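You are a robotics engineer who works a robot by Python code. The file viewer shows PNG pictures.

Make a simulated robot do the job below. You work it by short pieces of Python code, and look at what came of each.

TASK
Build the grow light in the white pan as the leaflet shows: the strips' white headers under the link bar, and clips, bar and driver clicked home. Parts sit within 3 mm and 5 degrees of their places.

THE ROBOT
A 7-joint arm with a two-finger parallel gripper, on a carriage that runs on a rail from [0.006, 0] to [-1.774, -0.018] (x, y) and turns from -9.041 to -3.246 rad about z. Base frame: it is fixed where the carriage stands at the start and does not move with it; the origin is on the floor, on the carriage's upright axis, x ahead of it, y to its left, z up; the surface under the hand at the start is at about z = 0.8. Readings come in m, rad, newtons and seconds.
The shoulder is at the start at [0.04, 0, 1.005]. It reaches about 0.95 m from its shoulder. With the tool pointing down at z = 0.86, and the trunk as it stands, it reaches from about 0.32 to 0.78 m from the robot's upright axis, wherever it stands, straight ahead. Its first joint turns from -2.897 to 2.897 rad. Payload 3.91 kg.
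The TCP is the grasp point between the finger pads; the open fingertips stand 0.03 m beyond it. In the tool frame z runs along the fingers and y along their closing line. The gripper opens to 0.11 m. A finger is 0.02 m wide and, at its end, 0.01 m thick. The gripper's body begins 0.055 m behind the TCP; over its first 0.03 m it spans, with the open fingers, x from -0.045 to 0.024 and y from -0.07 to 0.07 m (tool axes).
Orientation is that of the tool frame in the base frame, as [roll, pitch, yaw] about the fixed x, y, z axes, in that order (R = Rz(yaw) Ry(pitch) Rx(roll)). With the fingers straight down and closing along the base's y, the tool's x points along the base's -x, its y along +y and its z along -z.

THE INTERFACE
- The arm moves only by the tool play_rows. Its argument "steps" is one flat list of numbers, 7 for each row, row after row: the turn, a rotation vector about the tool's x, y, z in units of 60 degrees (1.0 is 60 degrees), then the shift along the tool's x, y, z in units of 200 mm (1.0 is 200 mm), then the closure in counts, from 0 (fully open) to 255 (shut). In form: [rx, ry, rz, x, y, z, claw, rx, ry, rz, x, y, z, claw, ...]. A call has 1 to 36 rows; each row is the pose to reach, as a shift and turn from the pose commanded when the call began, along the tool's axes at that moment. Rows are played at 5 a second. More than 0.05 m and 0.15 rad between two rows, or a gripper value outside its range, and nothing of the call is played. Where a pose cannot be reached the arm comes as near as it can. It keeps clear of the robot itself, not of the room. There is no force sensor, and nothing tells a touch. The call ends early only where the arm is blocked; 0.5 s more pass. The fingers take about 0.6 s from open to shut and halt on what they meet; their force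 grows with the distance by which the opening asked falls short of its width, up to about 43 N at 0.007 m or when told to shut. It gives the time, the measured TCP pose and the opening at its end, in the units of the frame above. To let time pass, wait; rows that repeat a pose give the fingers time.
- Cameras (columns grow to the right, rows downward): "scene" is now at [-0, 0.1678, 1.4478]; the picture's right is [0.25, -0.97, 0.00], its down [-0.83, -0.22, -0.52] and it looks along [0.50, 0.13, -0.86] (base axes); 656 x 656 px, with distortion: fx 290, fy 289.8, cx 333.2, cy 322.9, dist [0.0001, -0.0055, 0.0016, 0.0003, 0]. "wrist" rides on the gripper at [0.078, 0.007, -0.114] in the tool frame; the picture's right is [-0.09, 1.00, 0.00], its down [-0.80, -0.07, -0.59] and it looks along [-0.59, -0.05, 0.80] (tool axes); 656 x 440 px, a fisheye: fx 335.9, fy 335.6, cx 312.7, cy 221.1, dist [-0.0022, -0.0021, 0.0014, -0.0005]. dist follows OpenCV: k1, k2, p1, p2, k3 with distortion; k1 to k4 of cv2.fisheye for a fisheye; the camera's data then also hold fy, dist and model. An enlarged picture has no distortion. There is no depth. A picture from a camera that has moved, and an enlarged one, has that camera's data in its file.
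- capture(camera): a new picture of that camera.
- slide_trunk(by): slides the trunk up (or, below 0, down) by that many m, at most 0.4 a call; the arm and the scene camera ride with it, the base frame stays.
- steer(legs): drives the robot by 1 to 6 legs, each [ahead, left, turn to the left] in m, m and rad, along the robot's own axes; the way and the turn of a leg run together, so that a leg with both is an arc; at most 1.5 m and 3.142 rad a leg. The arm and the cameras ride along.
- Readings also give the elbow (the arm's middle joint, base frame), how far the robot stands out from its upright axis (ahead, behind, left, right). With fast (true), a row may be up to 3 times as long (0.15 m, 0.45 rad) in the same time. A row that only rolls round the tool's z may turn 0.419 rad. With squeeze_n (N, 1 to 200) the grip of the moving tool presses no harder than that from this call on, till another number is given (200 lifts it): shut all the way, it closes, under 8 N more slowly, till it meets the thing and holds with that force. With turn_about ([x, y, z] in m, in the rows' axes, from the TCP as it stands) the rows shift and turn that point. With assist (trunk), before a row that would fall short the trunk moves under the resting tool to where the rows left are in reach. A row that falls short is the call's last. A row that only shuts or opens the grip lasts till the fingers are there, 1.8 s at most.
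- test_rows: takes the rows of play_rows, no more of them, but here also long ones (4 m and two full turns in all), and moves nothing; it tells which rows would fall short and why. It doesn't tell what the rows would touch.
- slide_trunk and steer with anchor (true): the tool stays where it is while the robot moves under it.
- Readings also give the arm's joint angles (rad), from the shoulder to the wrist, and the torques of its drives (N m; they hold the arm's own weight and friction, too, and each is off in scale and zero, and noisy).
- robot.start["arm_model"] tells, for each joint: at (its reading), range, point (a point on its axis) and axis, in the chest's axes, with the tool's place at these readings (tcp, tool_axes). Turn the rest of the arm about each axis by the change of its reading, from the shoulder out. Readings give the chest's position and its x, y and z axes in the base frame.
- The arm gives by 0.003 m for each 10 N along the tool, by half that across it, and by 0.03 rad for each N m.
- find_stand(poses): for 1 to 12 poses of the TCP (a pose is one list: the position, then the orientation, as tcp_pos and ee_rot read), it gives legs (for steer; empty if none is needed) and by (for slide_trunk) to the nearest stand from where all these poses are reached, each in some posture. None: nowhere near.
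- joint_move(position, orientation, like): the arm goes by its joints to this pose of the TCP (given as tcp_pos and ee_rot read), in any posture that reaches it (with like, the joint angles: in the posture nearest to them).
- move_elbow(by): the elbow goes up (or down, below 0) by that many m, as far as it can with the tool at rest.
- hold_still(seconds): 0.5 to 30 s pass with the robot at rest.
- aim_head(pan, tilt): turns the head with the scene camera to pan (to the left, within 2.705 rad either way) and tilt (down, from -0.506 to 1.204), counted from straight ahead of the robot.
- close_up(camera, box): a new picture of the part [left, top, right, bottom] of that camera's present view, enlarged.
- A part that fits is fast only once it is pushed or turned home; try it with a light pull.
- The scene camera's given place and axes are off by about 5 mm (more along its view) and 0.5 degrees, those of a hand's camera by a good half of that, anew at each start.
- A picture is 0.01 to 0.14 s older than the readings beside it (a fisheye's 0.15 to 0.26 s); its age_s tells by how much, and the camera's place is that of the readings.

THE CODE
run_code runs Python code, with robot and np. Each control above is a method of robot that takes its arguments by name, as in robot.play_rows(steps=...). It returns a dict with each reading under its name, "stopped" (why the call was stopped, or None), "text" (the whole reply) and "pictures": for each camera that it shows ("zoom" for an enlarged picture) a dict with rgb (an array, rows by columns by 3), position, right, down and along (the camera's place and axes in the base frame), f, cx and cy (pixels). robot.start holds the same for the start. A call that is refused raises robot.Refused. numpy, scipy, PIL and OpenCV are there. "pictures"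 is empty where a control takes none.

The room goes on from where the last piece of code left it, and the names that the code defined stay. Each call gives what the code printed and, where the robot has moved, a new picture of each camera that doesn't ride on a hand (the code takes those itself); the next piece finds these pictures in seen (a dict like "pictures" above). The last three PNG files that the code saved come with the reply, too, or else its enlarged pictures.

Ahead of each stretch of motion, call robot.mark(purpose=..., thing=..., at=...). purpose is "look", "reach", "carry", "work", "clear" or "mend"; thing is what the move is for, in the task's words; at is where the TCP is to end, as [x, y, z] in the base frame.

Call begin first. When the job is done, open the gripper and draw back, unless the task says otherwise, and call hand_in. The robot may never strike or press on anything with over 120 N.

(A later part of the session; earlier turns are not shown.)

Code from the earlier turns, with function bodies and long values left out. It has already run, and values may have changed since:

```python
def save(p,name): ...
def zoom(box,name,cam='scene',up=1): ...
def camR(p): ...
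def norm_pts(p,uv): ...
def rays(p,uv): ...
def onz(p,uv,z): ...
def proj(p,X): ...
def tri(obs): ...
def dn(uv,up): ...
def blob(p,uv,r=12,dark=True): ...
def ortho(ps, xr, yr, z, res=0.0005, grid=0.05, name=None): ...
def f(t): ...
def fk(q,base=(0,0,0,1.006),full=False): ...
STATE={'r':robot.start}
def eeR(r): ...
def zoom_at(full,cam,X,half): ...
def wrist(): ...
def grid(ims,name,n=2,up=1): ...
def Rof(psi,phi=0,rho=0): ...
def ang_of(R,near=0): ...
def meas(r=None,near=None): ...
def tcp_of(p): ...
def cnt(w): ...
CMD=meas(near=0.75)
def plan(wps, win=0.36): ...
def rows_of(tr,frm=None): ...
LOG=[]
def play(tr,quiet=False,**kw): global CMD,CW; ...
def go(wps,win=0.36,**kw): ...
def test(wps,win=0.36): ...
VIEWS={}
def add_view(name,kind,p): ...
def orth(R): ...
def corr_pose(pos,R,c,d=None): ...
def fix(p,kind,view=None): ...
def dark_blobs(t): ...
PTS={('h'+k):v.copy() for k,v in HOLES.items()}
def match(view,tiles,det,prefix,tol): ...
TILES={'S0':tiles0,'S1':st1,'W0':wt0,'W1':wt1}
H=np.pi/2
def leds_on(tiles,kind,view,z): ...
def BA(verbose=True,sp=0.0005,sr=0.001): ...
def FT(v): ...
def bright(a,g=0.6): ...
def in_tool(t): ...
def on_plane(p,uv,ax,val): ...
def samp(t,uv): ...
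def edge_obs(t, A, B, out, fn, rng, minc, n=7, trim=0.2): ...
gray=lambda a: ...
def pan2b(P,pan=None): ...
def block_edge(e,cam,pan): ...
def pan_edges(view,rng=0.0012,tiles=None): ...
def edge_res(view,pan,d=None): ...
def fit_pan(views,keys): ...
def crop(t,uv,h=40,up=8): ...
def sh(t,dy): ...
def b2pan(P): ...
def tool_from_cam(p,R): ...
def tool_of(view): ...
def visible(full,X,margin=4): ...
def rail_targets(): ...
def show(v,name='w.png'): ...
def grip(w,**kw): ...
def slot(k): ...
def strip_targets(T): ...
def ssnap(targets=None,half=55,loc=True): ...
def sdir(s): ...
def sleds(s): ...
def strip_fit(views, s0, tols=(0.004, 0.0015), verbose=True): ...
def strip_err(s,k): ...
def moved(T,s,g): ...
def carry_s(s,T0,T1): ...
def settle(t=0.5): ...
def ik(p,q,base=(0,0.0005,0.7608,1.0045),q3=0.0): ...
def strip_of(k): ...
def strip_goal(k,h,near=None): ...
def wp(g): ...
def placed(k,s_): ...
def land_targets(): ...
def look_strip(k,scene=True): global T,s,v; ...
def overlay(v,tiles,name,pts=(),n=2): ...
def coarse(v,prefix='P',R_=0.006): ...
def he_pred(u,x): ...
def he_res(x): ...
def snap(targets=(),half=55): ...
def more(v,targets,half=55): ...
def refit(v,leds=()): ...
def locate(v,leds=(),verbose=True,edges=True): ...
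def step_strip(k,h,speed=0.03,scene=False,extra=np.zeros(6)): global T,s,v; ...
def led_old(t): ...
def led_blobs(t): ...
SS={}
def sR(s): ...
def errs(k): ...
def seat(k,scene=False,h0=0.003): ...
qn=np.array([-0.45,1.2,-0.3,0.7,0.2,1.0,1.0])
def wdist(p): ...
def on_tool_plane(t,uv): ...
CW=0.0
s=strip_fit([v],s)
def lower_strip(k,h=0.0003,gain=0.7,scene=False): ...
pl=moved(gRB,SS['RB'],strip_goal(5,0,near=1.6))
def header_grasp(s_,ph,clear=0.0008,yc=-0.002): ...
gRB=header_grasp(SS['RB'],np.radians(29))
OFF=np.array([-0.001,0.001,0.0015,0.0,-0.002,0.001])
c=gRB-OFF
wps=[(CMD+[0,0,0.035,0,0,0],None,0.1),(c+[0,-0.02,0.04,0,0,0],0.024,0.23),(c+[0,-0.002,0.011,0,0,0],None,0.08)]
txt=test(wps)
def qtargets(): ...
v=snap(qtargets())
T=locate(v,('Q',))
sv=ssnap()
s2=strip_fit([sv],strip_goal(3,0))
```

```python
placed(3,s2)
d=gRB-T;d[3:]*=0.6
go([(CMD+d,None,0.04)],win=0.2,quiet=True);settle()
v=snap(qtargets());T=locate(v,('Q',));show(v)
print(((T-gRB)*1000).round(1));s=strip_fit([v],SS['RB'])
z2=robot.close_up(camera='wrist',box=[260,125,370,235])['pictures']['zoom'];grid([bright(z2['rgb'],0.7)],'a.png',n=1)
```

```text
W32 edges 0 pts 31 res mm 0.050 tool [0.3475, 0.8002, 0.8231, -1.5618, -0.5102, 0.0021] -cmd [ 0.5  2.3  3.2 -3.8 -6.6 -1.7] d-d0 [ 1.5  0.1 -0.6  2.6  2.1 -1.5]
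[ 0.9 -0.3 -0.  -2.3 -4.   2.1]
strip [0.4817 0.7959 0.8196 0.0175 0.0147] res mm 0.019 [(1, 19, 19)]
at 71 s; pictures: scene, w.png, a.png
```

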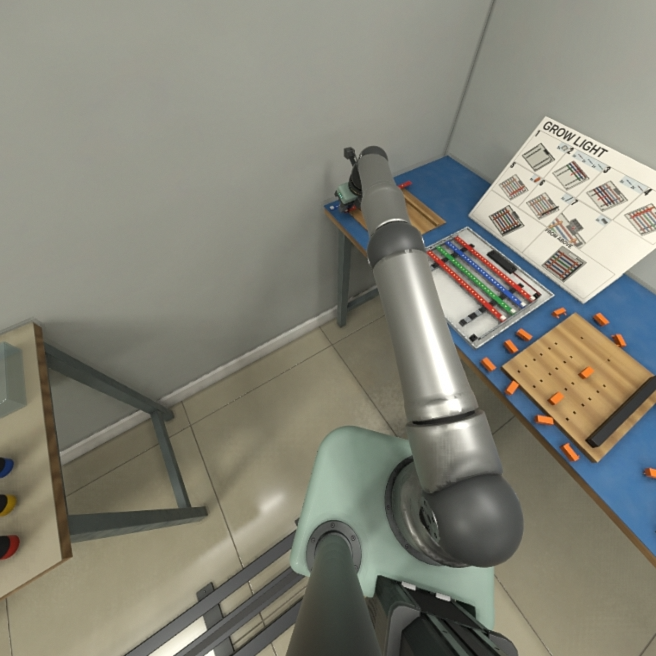

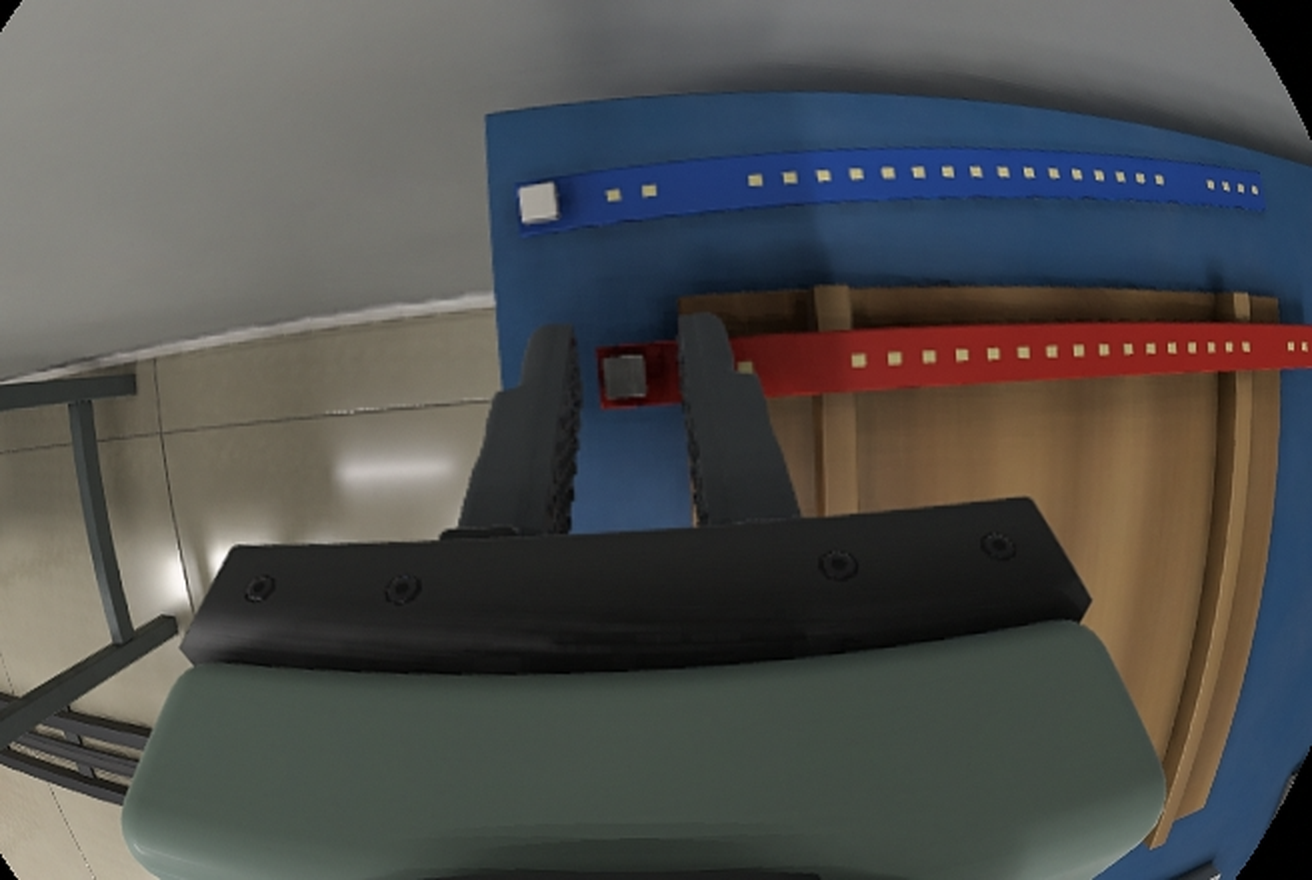

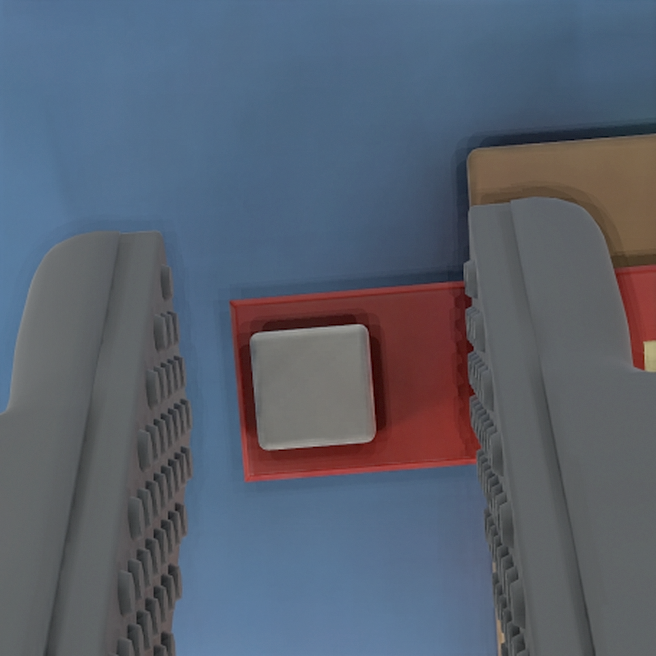

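```python
c=CMD+[-0.0006,0,0.0008,0,0,0]
play([np.r_[c,0.016],np.r_[c,0.0]],squeeze_n=40)
for i in range(22): PTS.pop('QRB_%d'%i)
v=snap(qtargets());T=locate(v,('Q',));s=strip_fit([v],SS['RB'])
if STATE['r']['grip_width']>0.006:
    robot.mark(purpose='carry',thing='red strip',at=list(pan2b([slot(5),-0.135,0.845])))
    T0=T.copy();go([(CMD+[0,-0.008,0.03,0,0,0],None,0.07)]);settle()
    s1=s+[0,-0.008,0.03,0,0]
    v=snap(list(sleds(s1)[[0,3,8,14,20]])+list(sleds(SS['B2'])[[0,3,8,14]]));T=locate(v,('Q',));s1=carry_s(s,T0,T);print(s1.round(4))
    s=strip_fit([v],s1)
show(v)
```

```text
t 72.0 rows 2 cmd [ 0.3464  0.7979  0.8207 -1.558  -0.5036  0.0038] meas-cmd mm [0.2 1.4 2.7] mrad [-4.8 -1.4  0.2] grip 0.0087 q [-0.476, 1.272, -0.426, 0.593, 0.757, 0.918, 2.407] tau [-0.8, -27.96, -2.61, -8.53, 0.26, -0.54, 0.06]
W33 edges 0 pts 22 res mm 0.010 tool [0.3461, 0.8004, 0.8237, -1.5619, -0.5079, 0.0033] -cmd [-0.3  2.5  3.  -4.  -4.4 -0.5] d-d0 [-0.2  0.8 -1.   0.2 -0.3 -1.6]
strip [0.4816 0.7967 0.8213 0.0213 0.0258] res mm 0.013 [(1, 18, 18)]
t 73.2 rows 4 cmd [ 0.3464  0.7899  0.8507 -1.558  -0.5036  0.0038] meas-cmd mm [1.5 2.2 3. ] mrad [-4.8 -1.4  0.2] grip 0.0087 q [-0.482, 1.213, -0.428, 0.635, 0.749, 0.941, 2.403] tau [-0.34, -27.46, -2.8, -8.09, 0.3, -0.57, 0.01]
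W34 edges 0 pts 22 res mm 0.020 tool [0.3471, 0.7945, 0.8535, -1.562, -0.5071, 0.0017] -cmd [ 0.7  4.6  2.8 -4.1 -3.5 -2.1] d-d0 [ 1.4  0.2 -1.2  0.  -1.4 -1.9]
[0.4827 0.7908 0.851  0.0212 0.0242]
strip [0.4827 0.7906 0.8509 0.0203 0.0237] res mm 0.010 [(1, 20, 20)]
at 74 s; pictures: scene, w.png
```

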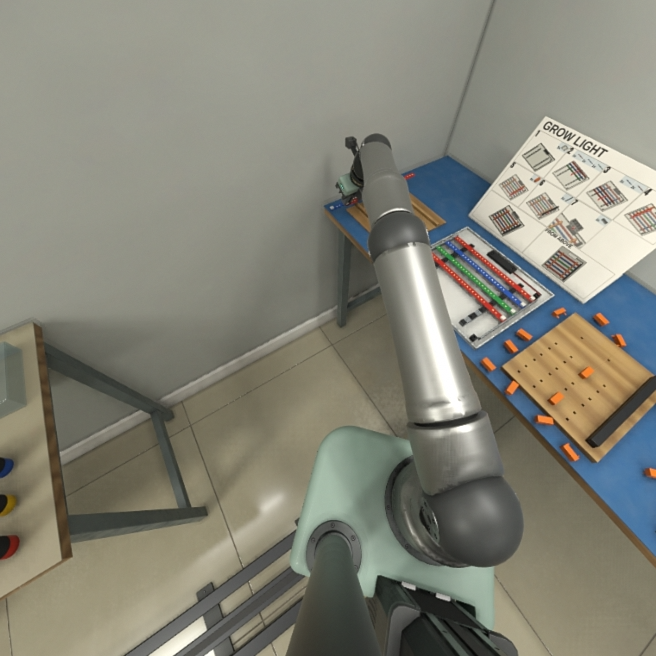

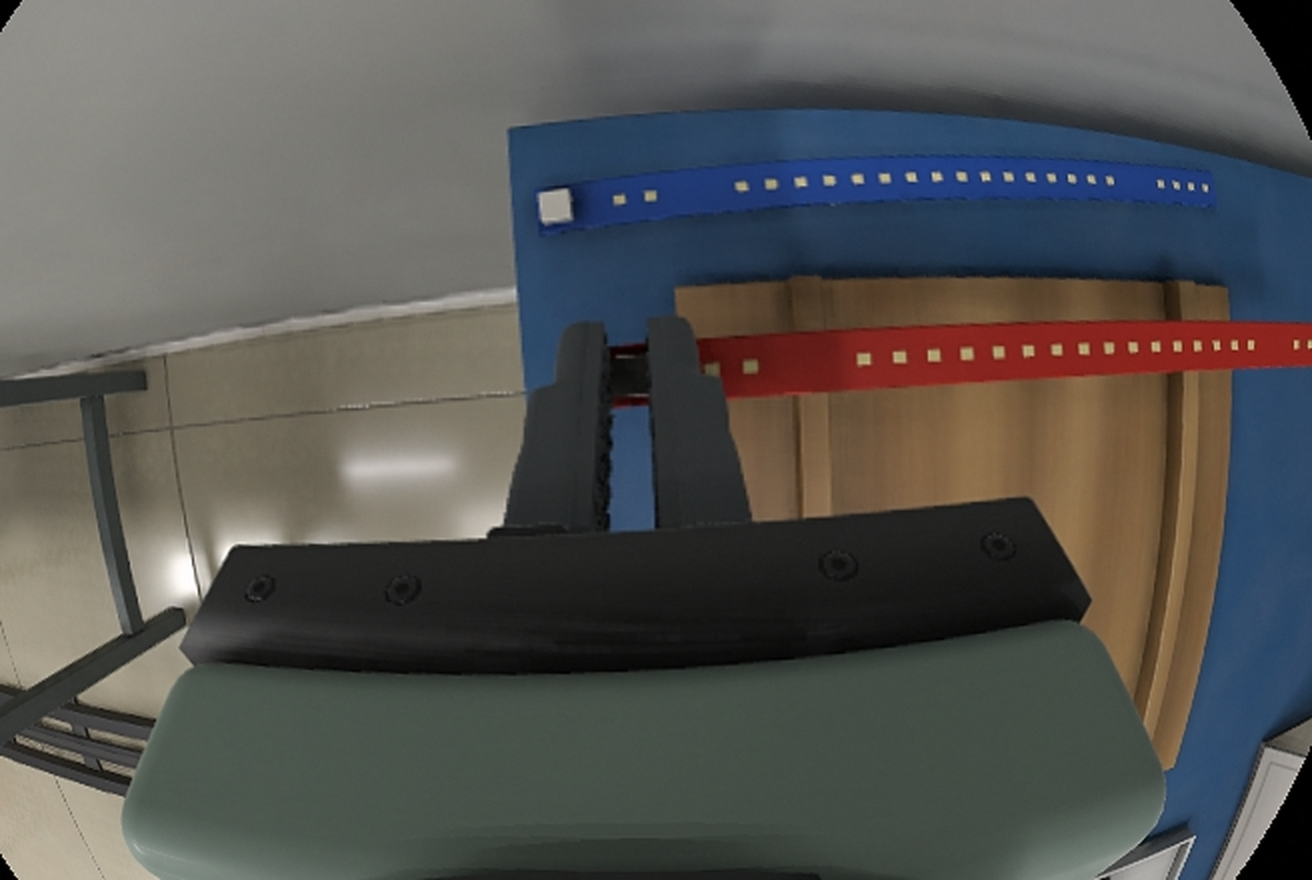

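```python
g=strip_goal(5,0.005,near=1.58);o=T-CMD;o2=np.array([0.001,0.001,0.002,0,0,0])
Tg=wp(g);print(Tg)
wps=[((CMD+Tg-o2)/2*[1,1,0,1,1,1]+[0,0,0.865,0,0,0],None,0.22),(Tg-o2+[0,0.004,0.03,0,0,0],None,0.22),(Tg-o2,None,0.05)]
txt=test(wps);print(txt,len(plan(wps)))
assert 'every row' in txt
go(wps);settle()
look_strip(5,True);show(v)
```

```text
[ 3.76645096e-01  2.33689192e-01  8.27359621e-01  3.71169485e-04
 -5.06818138e-01 -2.19769925e-02]
every row is in reach 18
t 77.5 rows 18 cmd [ 3.756e-01  2.327e-01  8.254e-01  4.000e-04 -5.068e-01 -2.200e-02] meas-cmd mm [ 1.1 -0.3 -0.1] mrad [-2.5  0.7  3.1] grip 0.0087 q [0.162, 0.641, -0.222, 1.847, 0.326, 1.176, 0.188] tau [-0.67, -19.43, -1.54, -5.12, 0.07, 0.44, 0.03]
W35 edges 17 pts 0 res mm 0.072 tool [0.3756, 0.2336, 0.8269, 0.0018, -0.5068, -0.0219] -cmd [ 0.   0.9  1.5  1.4 -0.   0.1] d-d0 [-0.2 -0.8 -0.6 -0.9 -0.1  0.1]
S13 edges 39 res 0.049 d [ 0.1 -0.6  0.1 -0.1 -0.   0.1]
strip [3.8080e-01 3.6930e-01 8.2020e-01 1.5823e+00 1.0000e-04] res mm 0.041 [(0, 20, 21), (1, 21, 21)]
slot 5 across at R,L rail mm [-0.84 -0.77] along 0.17 above seat R,L [3.68 3.7 ]
at 78 s; pictures: scene, w.png
```

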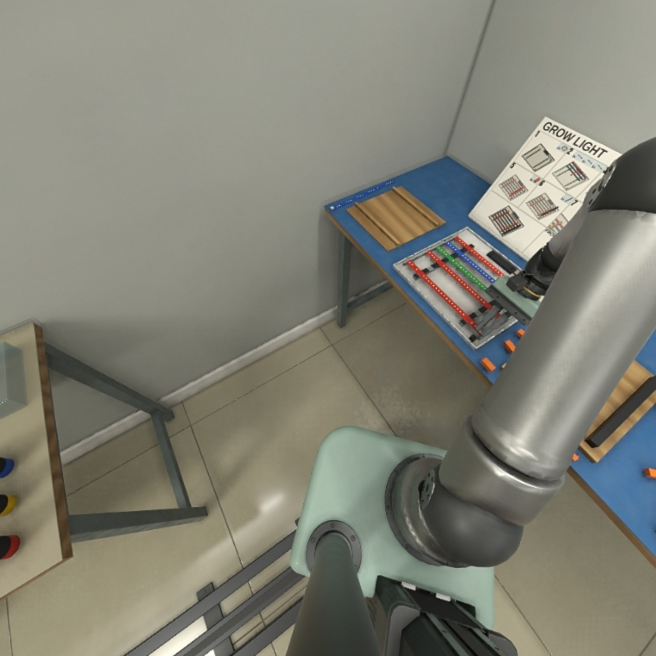

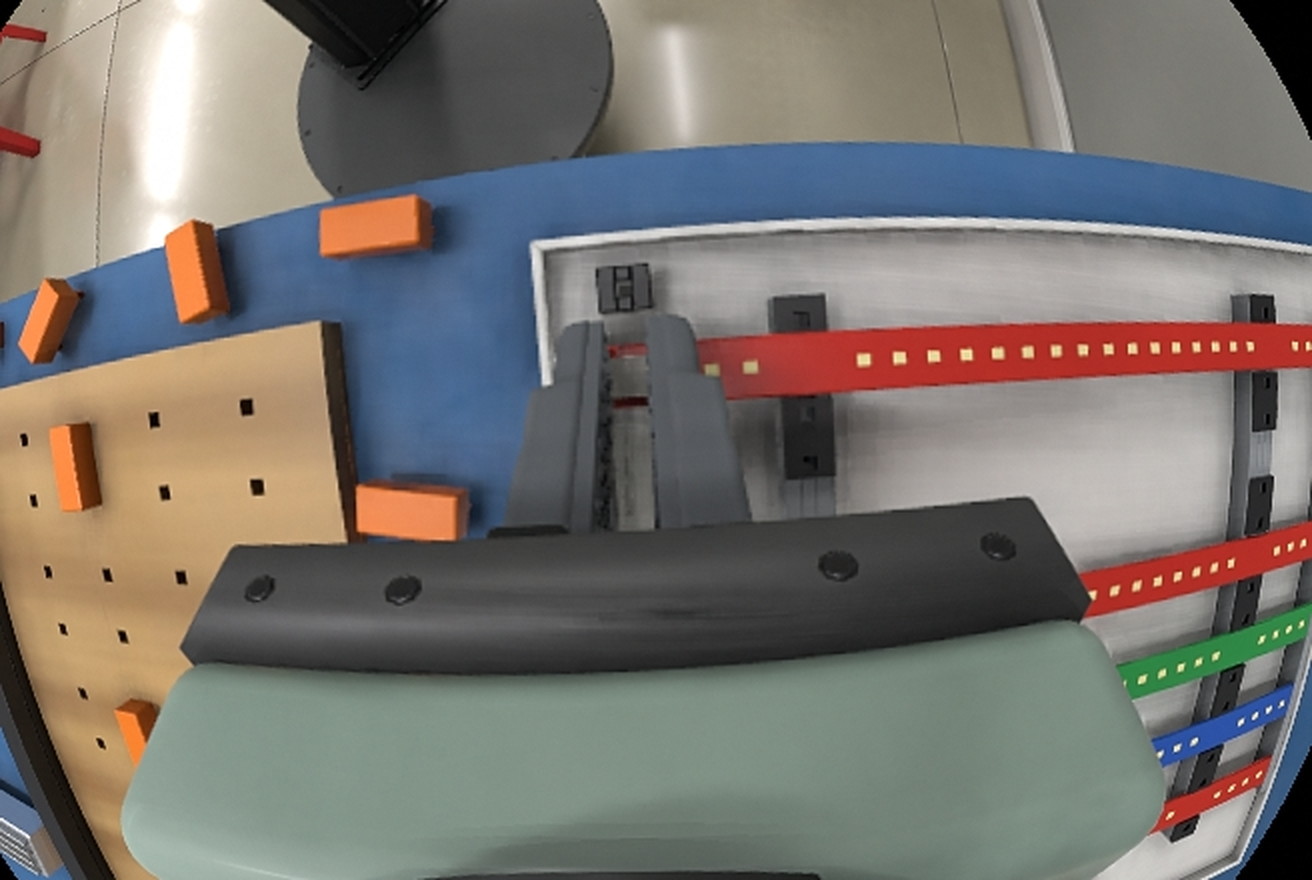

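```python
def visible(full,X,margin=4):
    if (np.array(X)-full['position'])@full['along']<0.03: return False
    u,v=proj(full,np.array(X,float))
    return margin<u<656-margin and margin<v<440 and (v<268-(u-100)*0.05 or u<85 or u>560)
V35=v
more(v,[(0.335,0.163,0.82),(0.337,0.095,0.82),(0.34,0.012,0.82),(0.415,0.167,0.82),(0.395,0.03,0.82),(0.40,0.09,0.814)])
lower_strip(5,h=0.0005,scene=True)
```

```text
t 79.0 rows 3 cmd [ 3.765e-01  2.325e-01  8.222e-01  7.000e-04 -5.068e-01 -2.210e-02] meas-cmd mm [0.8 1.5 0.6] mrad [-1.7  0.7  4.9] grip 0.0087 q [0.164, 0.648, -0.22, 1.841, 0.328, 1.173, 0.187] tau [-0.68, -18.98, -1.83, -4.86, 0.1, 0.47, 0.06]
W36 edges 33 pts 34 res mm 0.032 tool [0.3769, 0.2346, 0.8239, 0.0028, -0.505, -0.0193] -cmd [0.4 2.1 1.7 2.1 1.8 2.8] d-d0 [-0.2 -2.  -0.2 -0.7 -0.8  0.9]
S14 edges 40 res 0.052 d [ 0.  -0.5  0.1 -0.3 -0.1  0.1]
strip [3.8200e-01 3.7020e-01 8.1780e-01 1.5827e+00 1.3000e-03] res mm 0.022 [(0, 20, 21), (1, 21, 21)]
slot 5 across at R,L rail mm [0.37 0.37] along 1.12 above seat R,L [1.17 1.4 ]
at 80 s; pictures: scene, w.png
```

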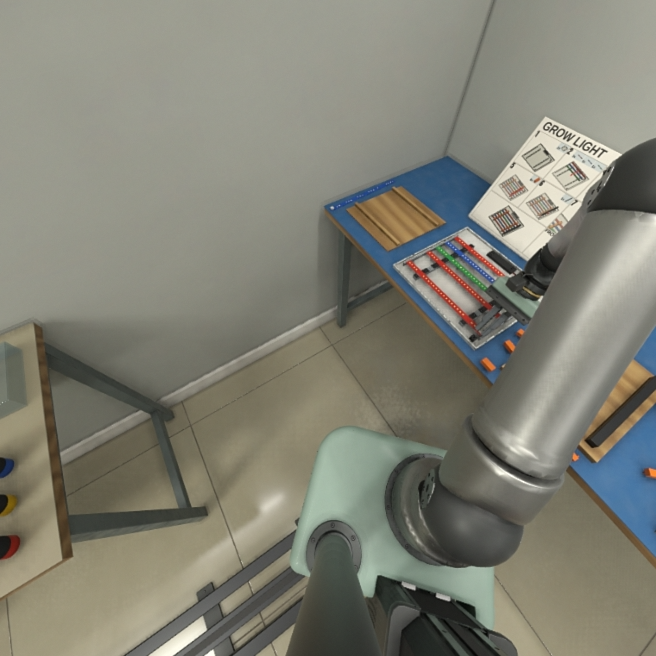

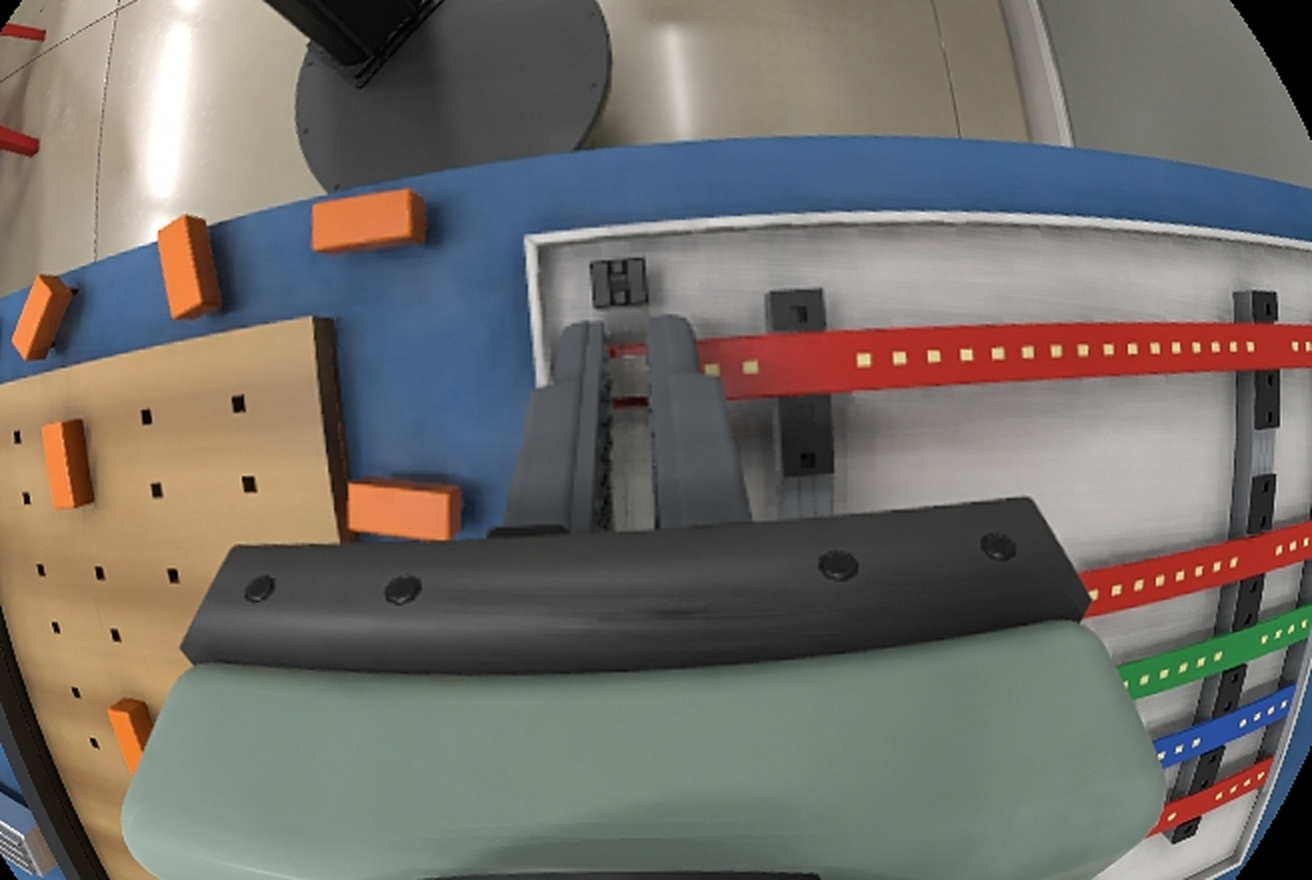

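```python
play([np.r_[CMD+[-0.0001,-0.0013,-0.0002,0,0,0],CW],np.r_[CMD+[-0.0001,-0.0014,-0.0009,0,0,0],CW]]);settle();look_strip(5,True);show(v)
```

```text
t 80.0 rows 2 cmd [ 3.764e-01  2.311e-01  8.213e-01  7.000e-04 -5.068e-01 -2.210e-02] meas-cmd mm [0.7 2.  0.3] mrad [-3.7  0.7  4.9] grip 0.0087 q [0.164, 0.649, -0.22, 1.845, 0.328, 1.169, 0.187] tau [-1.36, -18.51, -1.57, -5.36, 0.02, 0.52, 0.07]
W37 edges 32 pts 35 res mm 0.030 tool [0.3763, 0.2338, 0.8227, 0.0017, -0.5047, -0.0204] -cmd [-0.1  2.7  1.4  1.1  2.1  1.6] d-d0 [-0.5 -0.5 -0.6 -0.8 -1.2  1.9]
S15 edges 42 res 0.057 d [-0.1 -0.4  0.1 -0.3 -0.1  0.1]
strip [ 3.8160e-01  3.6940e-01  8.1650e-01  1.5813e+00 -4.0000e-04] res mm 0.021 [(0, 20, 21), (1, 21, 21)]
slot 5 across at R,L rail mm [-0.14  0.11] along 0.24 above seat R,L [ 0.03 -0.03]
at 81 s; pictures: scene, w.png
```

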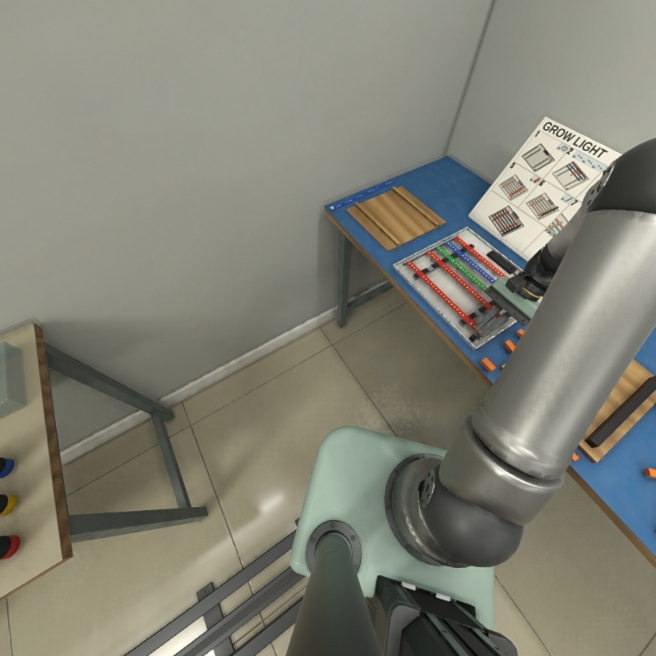

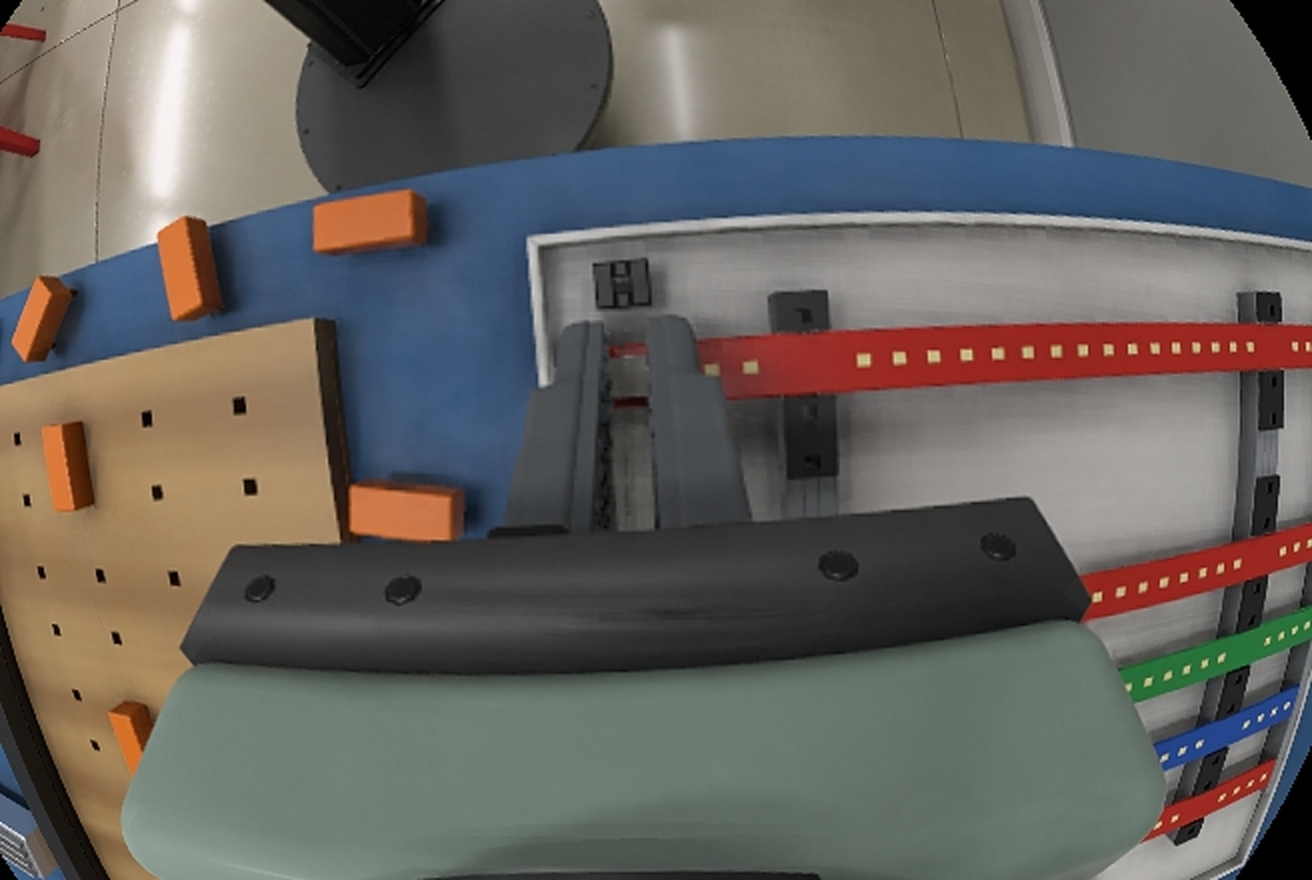

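```python
s5=s.copy()
gB2=header_grasp(SS['B2'],np.radians(38),clear=0.0019,yc=-0.0012);print(gB2,ik(gB2,np.array([-0.4,1.3,0,0.6,0.5,0.8,2.4])))
OFF=np.array([0.0,0.003,0.003,-0.003,-0.003,-0.001])
c=gB2-OFF
wps=[(CMD+[0,0,0.035,0,0,0],None,0.1),(c+[0.005,-0.07,0.065,0,0,0],0.024,0.23),(c+[0,-0.008,0.028,0,0,0],None,0.15),(c+[0,-0.002,0.011,0,0,0],None,0.07)]
txt=test(wps);print(txt,len(plan(wps)))
assert 'every row' in txt
robot.mark(purpose='clear',thing='red strip',at=list(tcp_of(CMD+[0,0,0.035,0,0,0])))
play([np.r_[CMD,0.012],np.r_[CMD+[0,0,0.001,0,0,0],0.022]],quiet=True)
robot.mark(purpose='reach',thing='blue strip',at=list(tcp_of(gB2)))
go(wps);settle()
def qtargets(): return list(sleds(SS['B2'])[[0,3,8,14,20]])
v=snap(qtargets());T=locate(v,('Q',));show(v)
sv=ssnap();s2=strip_fit([sv],strip_goal(5,0));strip_err(s2,5)
```

```text
[ 0.32568392  0.85006432  0.80919234 -1.51106968 -0.66322512  0.        ] (array([-3.86524173e-01,  1.44558223e+00, -3.17494354e-18,  2.85323181e-01,
        3.92500829e-01,  8.44922396e-01,  2.48142079e+00]), np.float64(4.4681245300143984e-13))
every row is in reach 19
t 85.7 rows 19 cmd [ 3.2570e-01  8.4510e-01  8.1720e-01 -1.5081e+00 -6.6020e-01  1.0000e-03] meas-cmd mm [ 1.9 -0.4  3.2] mrad [ 1.3 -2.8  1.8] grip 0.0237 q [-0.459, 1.381, -0.389, 0.421, 0.85, 0.846, 2.351] tau [-0.52, -29.36, -1.3, -8.03, 0.46, -0.71, 0.01]
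W38 edges 0 pts 0 res mm 0.000 tool [0.327, 0.8463, 0.8224, -1.5051, -0.6655, 0.0016] -cmd [ 1.3  1.2  5.3  3.  -5.3  0.6] d-d0 [0. 0. 0. 0. 0. 0.]
S16 edges 42 res 0.074 d [-0.2 -0.7  0.2  0.1 -0.   0.1]
strip [0.3815 0.3693 0.8165 1.5815 0.0016] res mm 0.016 [(0, 15, 16)]
slot 5 across at R,L rail mm [-0.28 -0.06] along 0.14 above seat R,L [-0.17  0.11]
at 86 s; pictures: scene, w.png
```

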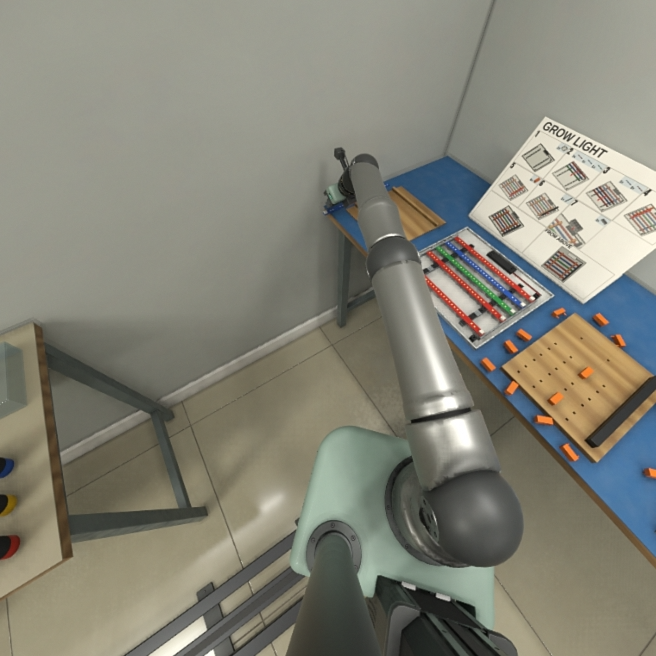

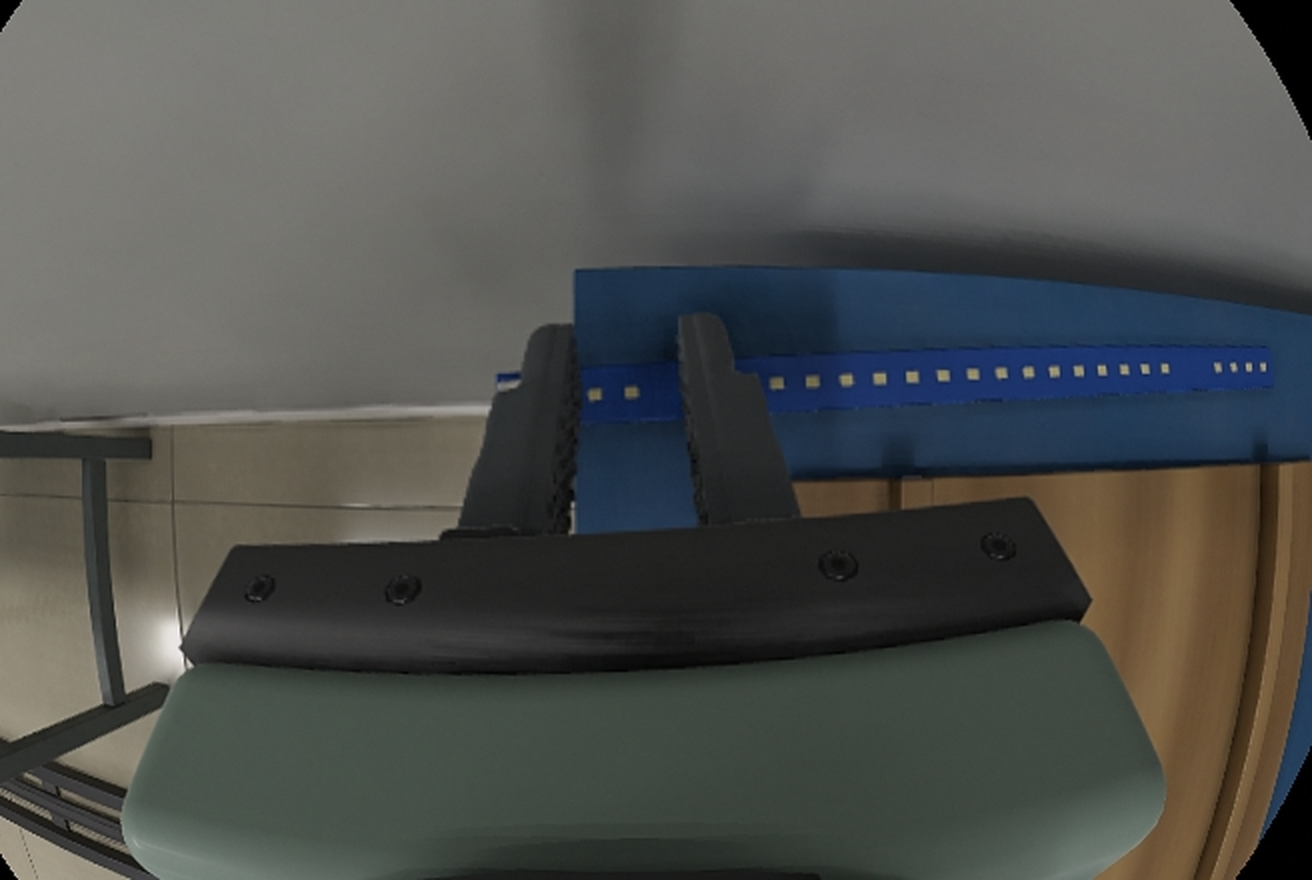

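```python
placed(5,s2)
for i in range(22): PTS.pop('QB2_%d'%i)
f38=fix(VIEWS[v]['full'],'w',v)
P=onz(f38,dn([(595,395),(632,392),(777,383),(1263,367)],2),0.802);print(P.round(4))
d=P[3]-P[0];s0=np.r_[P[0]+d/np.linalg.norm(d)*0.115,np.arctan2(d[1],d[0]),0]
more(v,list(sleds(s0)[[0,4,8,12,16,21]]))
s=strip_fit([v],s0)
sv=ssnap([(0.33,0.84,0.805),(0.47,0.40,0.816)],half=45);grid(TILES[sv],'a.png')
print(LOG[-1][2]['text'])
```

```text
[[0.3168 0.8375 0.802 ]
 [0.3269 0.8383 0.802 ]
 [0.3668 0.8408 0.802 ]
 [0.5677 0.8527 0.802 ]]
strip [0.4319 0.8442 0.8028 0.0608 0.0009] res mm 0.018 [(0, 21, 21)]
S17 edges 28 res 0.067 d [ 0.2 -0.4  0.3 -0.2  0.3  0.2]
t: 85.7
tcp_pos: [0.3287, 0.8262, 0.844]
ee_rot: [3.138, -0.663, 1.637]
grip_width: 0.0237
joint angles: [-0.459, 1.381, -0.389, 0.421, 0.85, 0.846, 2.351]
joint torques: [-0.52, -29.36, -1.3, -8.03, 0.46, -0.71, 0.01]
elbow: [0.1717, 0.3786, 1.0426]
joints allow a turn about the tool's z of: [0.698, -5.585]
trunk travel left (down, up): [-0.45, 0.14]
robot x, y, heading: [0.0029, -0.0013, 0.759]
stands out: [0.841, 1.531, 1.439, 0.233]
chest position: [-0.0003, 0.0002, 1.0055]
chest axes: [[0.7243, 0.6895, -0.0001], [-0.6895, 0.7243, 0.0], [0.0001, 0.0001, 1.0]]
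head pan, tilt: [0.257, 1.028]
at 86 s; pictures: a.png
```

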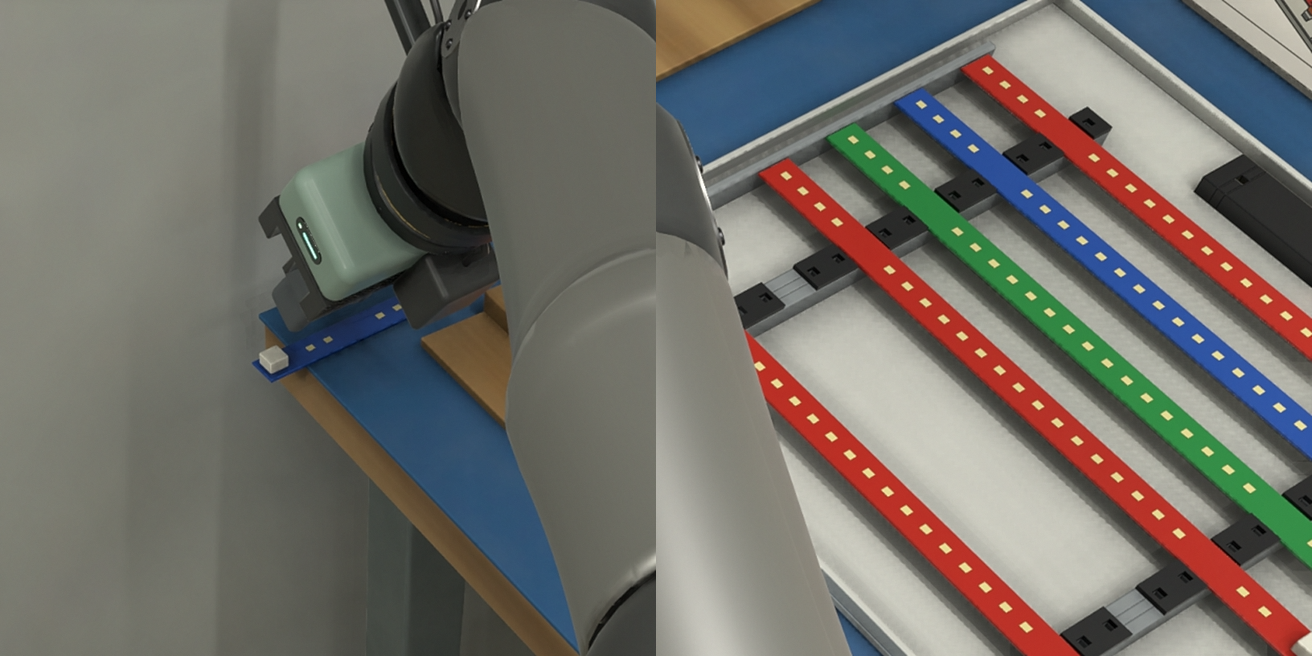

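```python
SS['B2']=s.copy()
for i,X in enumerate(sleds(s)): PTS['QB2_%d'%i]=X
gB2=header_grasp(s,np.radians(35),clear=0.0019,yc=-0.0014);print(gB2,ik(gB2,np.array([-0.4,1.3,0,0.6,0.5,0.8,2.4])))
o=T-CMD;o[3:]*=0.7
c=gB2-o
robot.mark(purpose='reach',thing='blue strip',at=list(tcp_of(gB2)))
go([(c+[0,0,0.013,0,0,0],None,0.07),(c+[0,0,0.0008,0,0,0],None,0.025)],win=0.25);settle()
v=snap(qtargets());T=locate(v,('Q',));show(v)
print(((T-gB2)*1000).round(1));s=strip_fit([v],SS['B2'])
```

```text
[ 0.29675784  0.84280565  0.80971712 -1.50996172 -0.61086524  0.        ] (array([-4.24491095e-01,  1.31630032e+00, -1.50740512e-13,  5.29468243e-01,
        3.65062038e-01,  7.66538680e-01,  2.49938988e+00]), np.float64(6.699313079071125e-13))
t 87.5 rows 6 cmd [ 2.9540e-01  8.4160e-01  8.0530e-01 -1.5121e+00 -6.0720e-01 -4.0000e-04] meas-cmd mm [-0.3  0.9  2.1] mrad [-2.4 -1.8  1.7] grip 0.0237 q [-0.525, 1.344, -0.405, 0.524, 0.827, 0.826, 2.384] tau [0.19, -27.99, -1.89, -8.36, 0.35, -0.63, -0.02]
W39 edges 0 pts 19 res mm 0.014 tool [0.2966, 0.844, 0.8093, -1.5111, -0.612, -0.0024] -cmd [ 1.2  2.5  4.1  1.  -4.8 -1.9] d-d0 [ 1.2  0.4  0.3  0.2 -0.5  0.8]
[-0.2  1.2 -0.4 -1.1 -1.1 -2.4]
strip [4.319e-01 8.442e-01 8.029e-01 6.070e-02 6.000e-04] res mm 0.014 [(2, 20, 19)]
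at 88 s; pictures: scene, w.png
```

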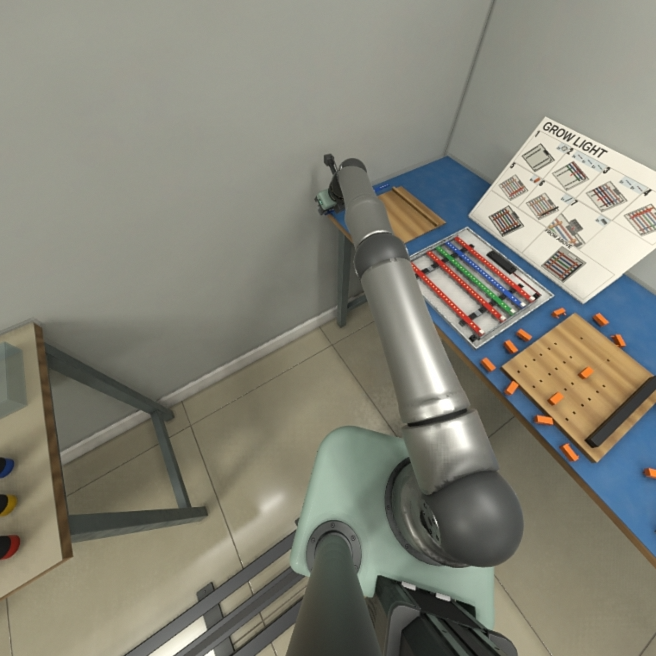

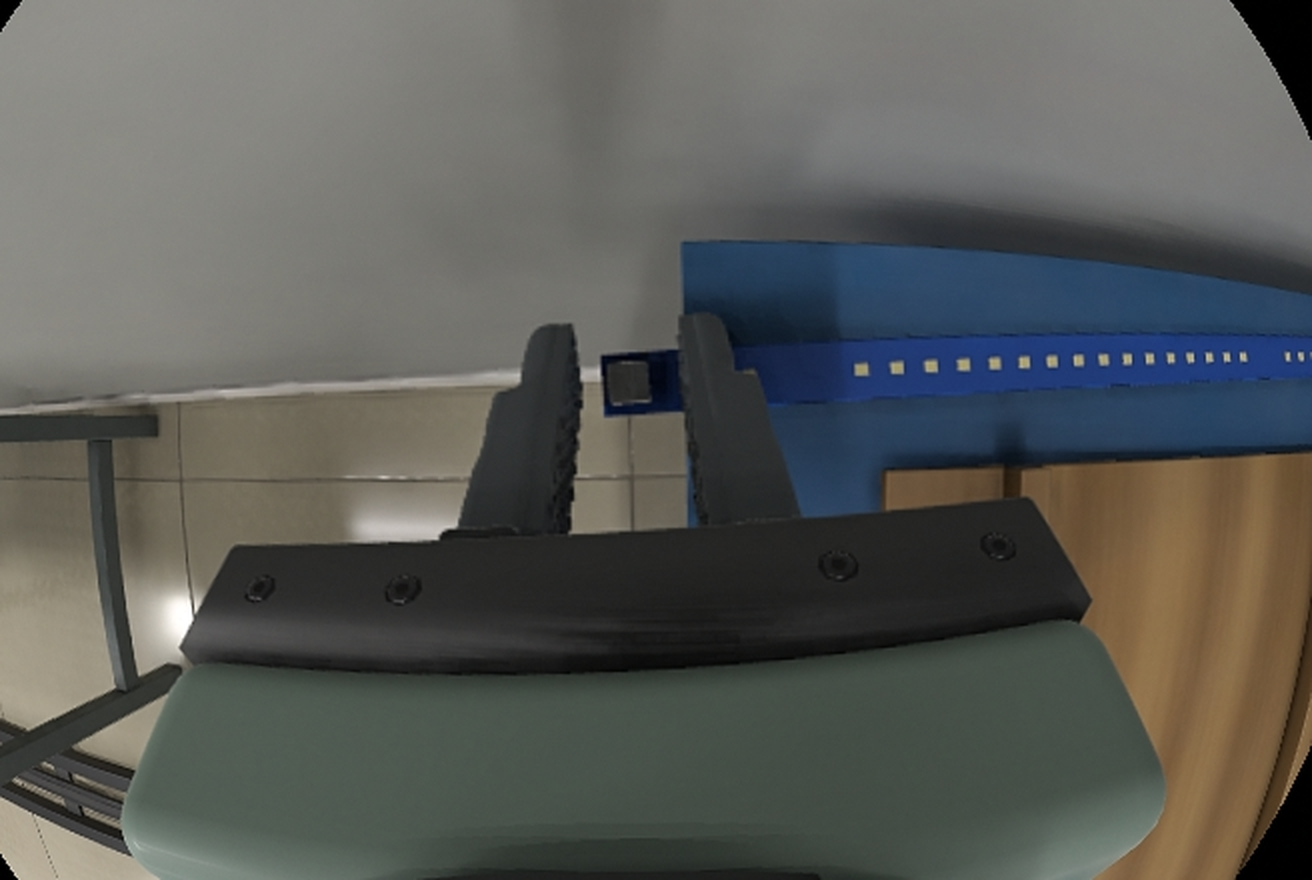

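```python
r=grip(0.0,squeeze_n=40)
assert r['grip_width']>0.006
v=snap(qtargets());VIEWS[v]['d']=VIEWS['W39']['d']-VIEWS['W39']['d0']+VIEWS[v]['d0'];T=tool_of(v);s=strip_fit([v],SS['B2'])
for i in range(22): PTS.pop('QB2_%d'%i)
robot.mark(purpose='carry',thing='blue strip',at=list(pan2b([slot(4),-0.135,0.845])))
T0=T.copy();go([(CMD+[0.004,-0.012,0.05,0,0,0],None,0.08)]);settle()
s1=s+[0.004,-0.012,0.05,0,0]
v=snap(list(sleds(s1)[[0,3,8,14,20]]));T=tool_of(v);s1=carry_s(s,T0,T);print(s1.round(4))
s=strip_fit([v],s1);show(v)
```

```text
t 88.6 rows 1 cmd [ 2.9540e-01  8.4160e-01  8.0530e-01 -1.5121e+00 -6.0720e-01 -4.0000e-04] meas-cmd mm [0.  0.8 2. ] mrad [-1.8 -1.8  0.8] grip 0.0088 q [-0.524, 1.342, -0.405, 0.524, 0.827, 0.824, 2.382] tau [-0.4, -28.26, -2.05, -8.3, 0.3, -0.52, 0.07]
strip [0.4325 0.8441 0.8035 0.0602 0.0052] res mm 0.011 [(1, 20, 20)]
t 90.1 rows 5 cmd [ 2.9940e-01  8.2960e-01  8.5530e-01 -1.5121e+00 -6.0720e-01 -4.0000e-04] meas-cmd mm [2.6 0.4 1.8] mrad [-1.8 -1.8  0.8] grip 0.0088 q [-0.534, 1.22, -0.398, 0.644, 0.819, 0.843, 2.353] tau [-1.11, -27.79, -2.63, -8.63, 0.26, -0.5, 0.08]
[0.4363 0.8328 0.8522 0.0602 0.0041]
strip [0.4362 0.8327 0.8521 0.0602 0.0035] res mm 0.012 [(1, 20, 20)]
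at 91 s; pictures: scene, w.png
```

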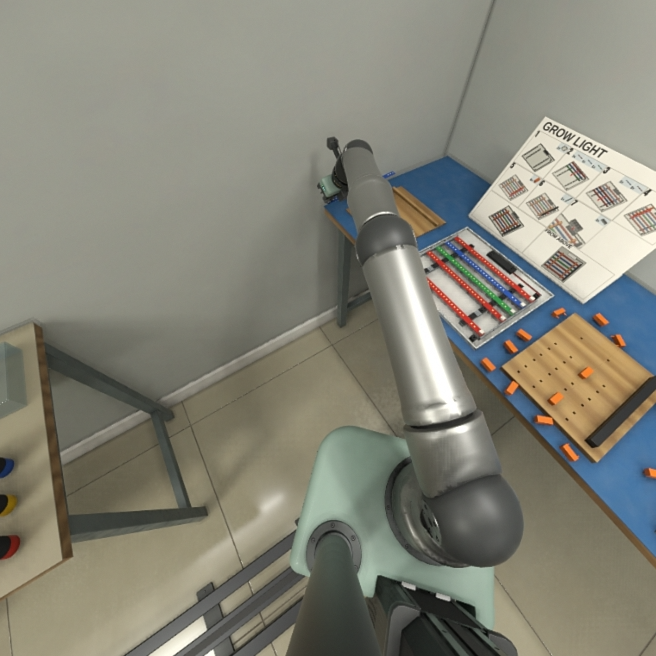

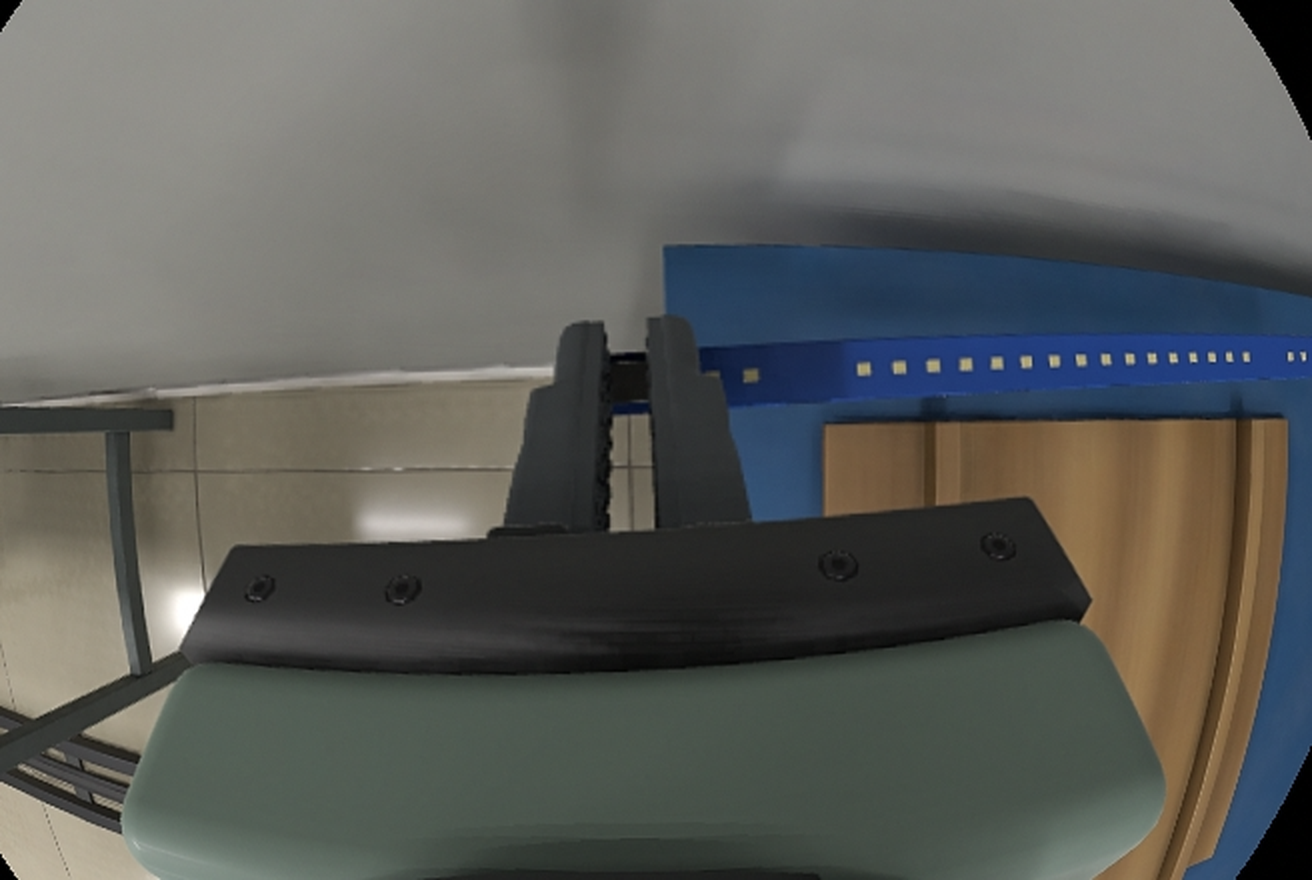

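```python
g=strip_goal(4,0.0045,near=1.58);o2=np.array([0.0003,0.0015,0.0017,0.001,0,0])
Tg=wp(g);print(Tg)
mid=(CMD+Tg-o2)/2;mid[2]=0.87;mid[3]=CMD[3]+0.42*(Tg[3]-CMD[3])
wps=[(mid,None,0.22),(Tg-o2+[0,0.004,0.03,0,0,0],None,0.22),(Tg-o2,None,0.05)]
txt=test(wps);print(txt,len(plan(wps)))
assert 'every row' in txt
go(wps);settle()
look_strip(4,True);show(v)
```

```text
[ 0.4132878   0.23398419  0.82743012  0.01128784 -0.61051208 -0.00718421]
every row is in reach 19
t 94.6 rows 19 cmd [ 0.413   0.2325  0.8257  0.0103 -0.6105 -0.0072] meas-cmd mm [1.1 0.9 1.3] mrad [-5.5 -0.5  2.6] grip 0.0088 q [0.234, 0.759, -0.209, 1.642, 0.33, 1.363, 0.157] tau [-0.77, -21.08, -1.59, -5.96, 0.15, 0.56, 0.03]
W42 edges 37 pts 70 res mm 0.029 tool [0.4137, 0.2332, 0.8287, 0.0081, -0.6101, -0.007] -cmd [ 0.7  0.7  3.  -2.2  0.4  0.2] d-d0 [ 0.6 -0.3  0.1  0.5 -1.   1.8]
S18 edges 42 res 0.083 d [-0.1 -0.6  0.4 -0.4  0.2  0.4]
strip [4.2050e-01 3.6910e-01 8.2150e-01 1.5798e+00 1.2000e-03] res mm 0.039 [(1, 21, 21), (0, 21, 22)]
slot 4 across at R,L rail mm [0.55 1.08] along -0.46 above seat R,L [4.9  5.12]
at 95 s; pictures: scene, w.png
```

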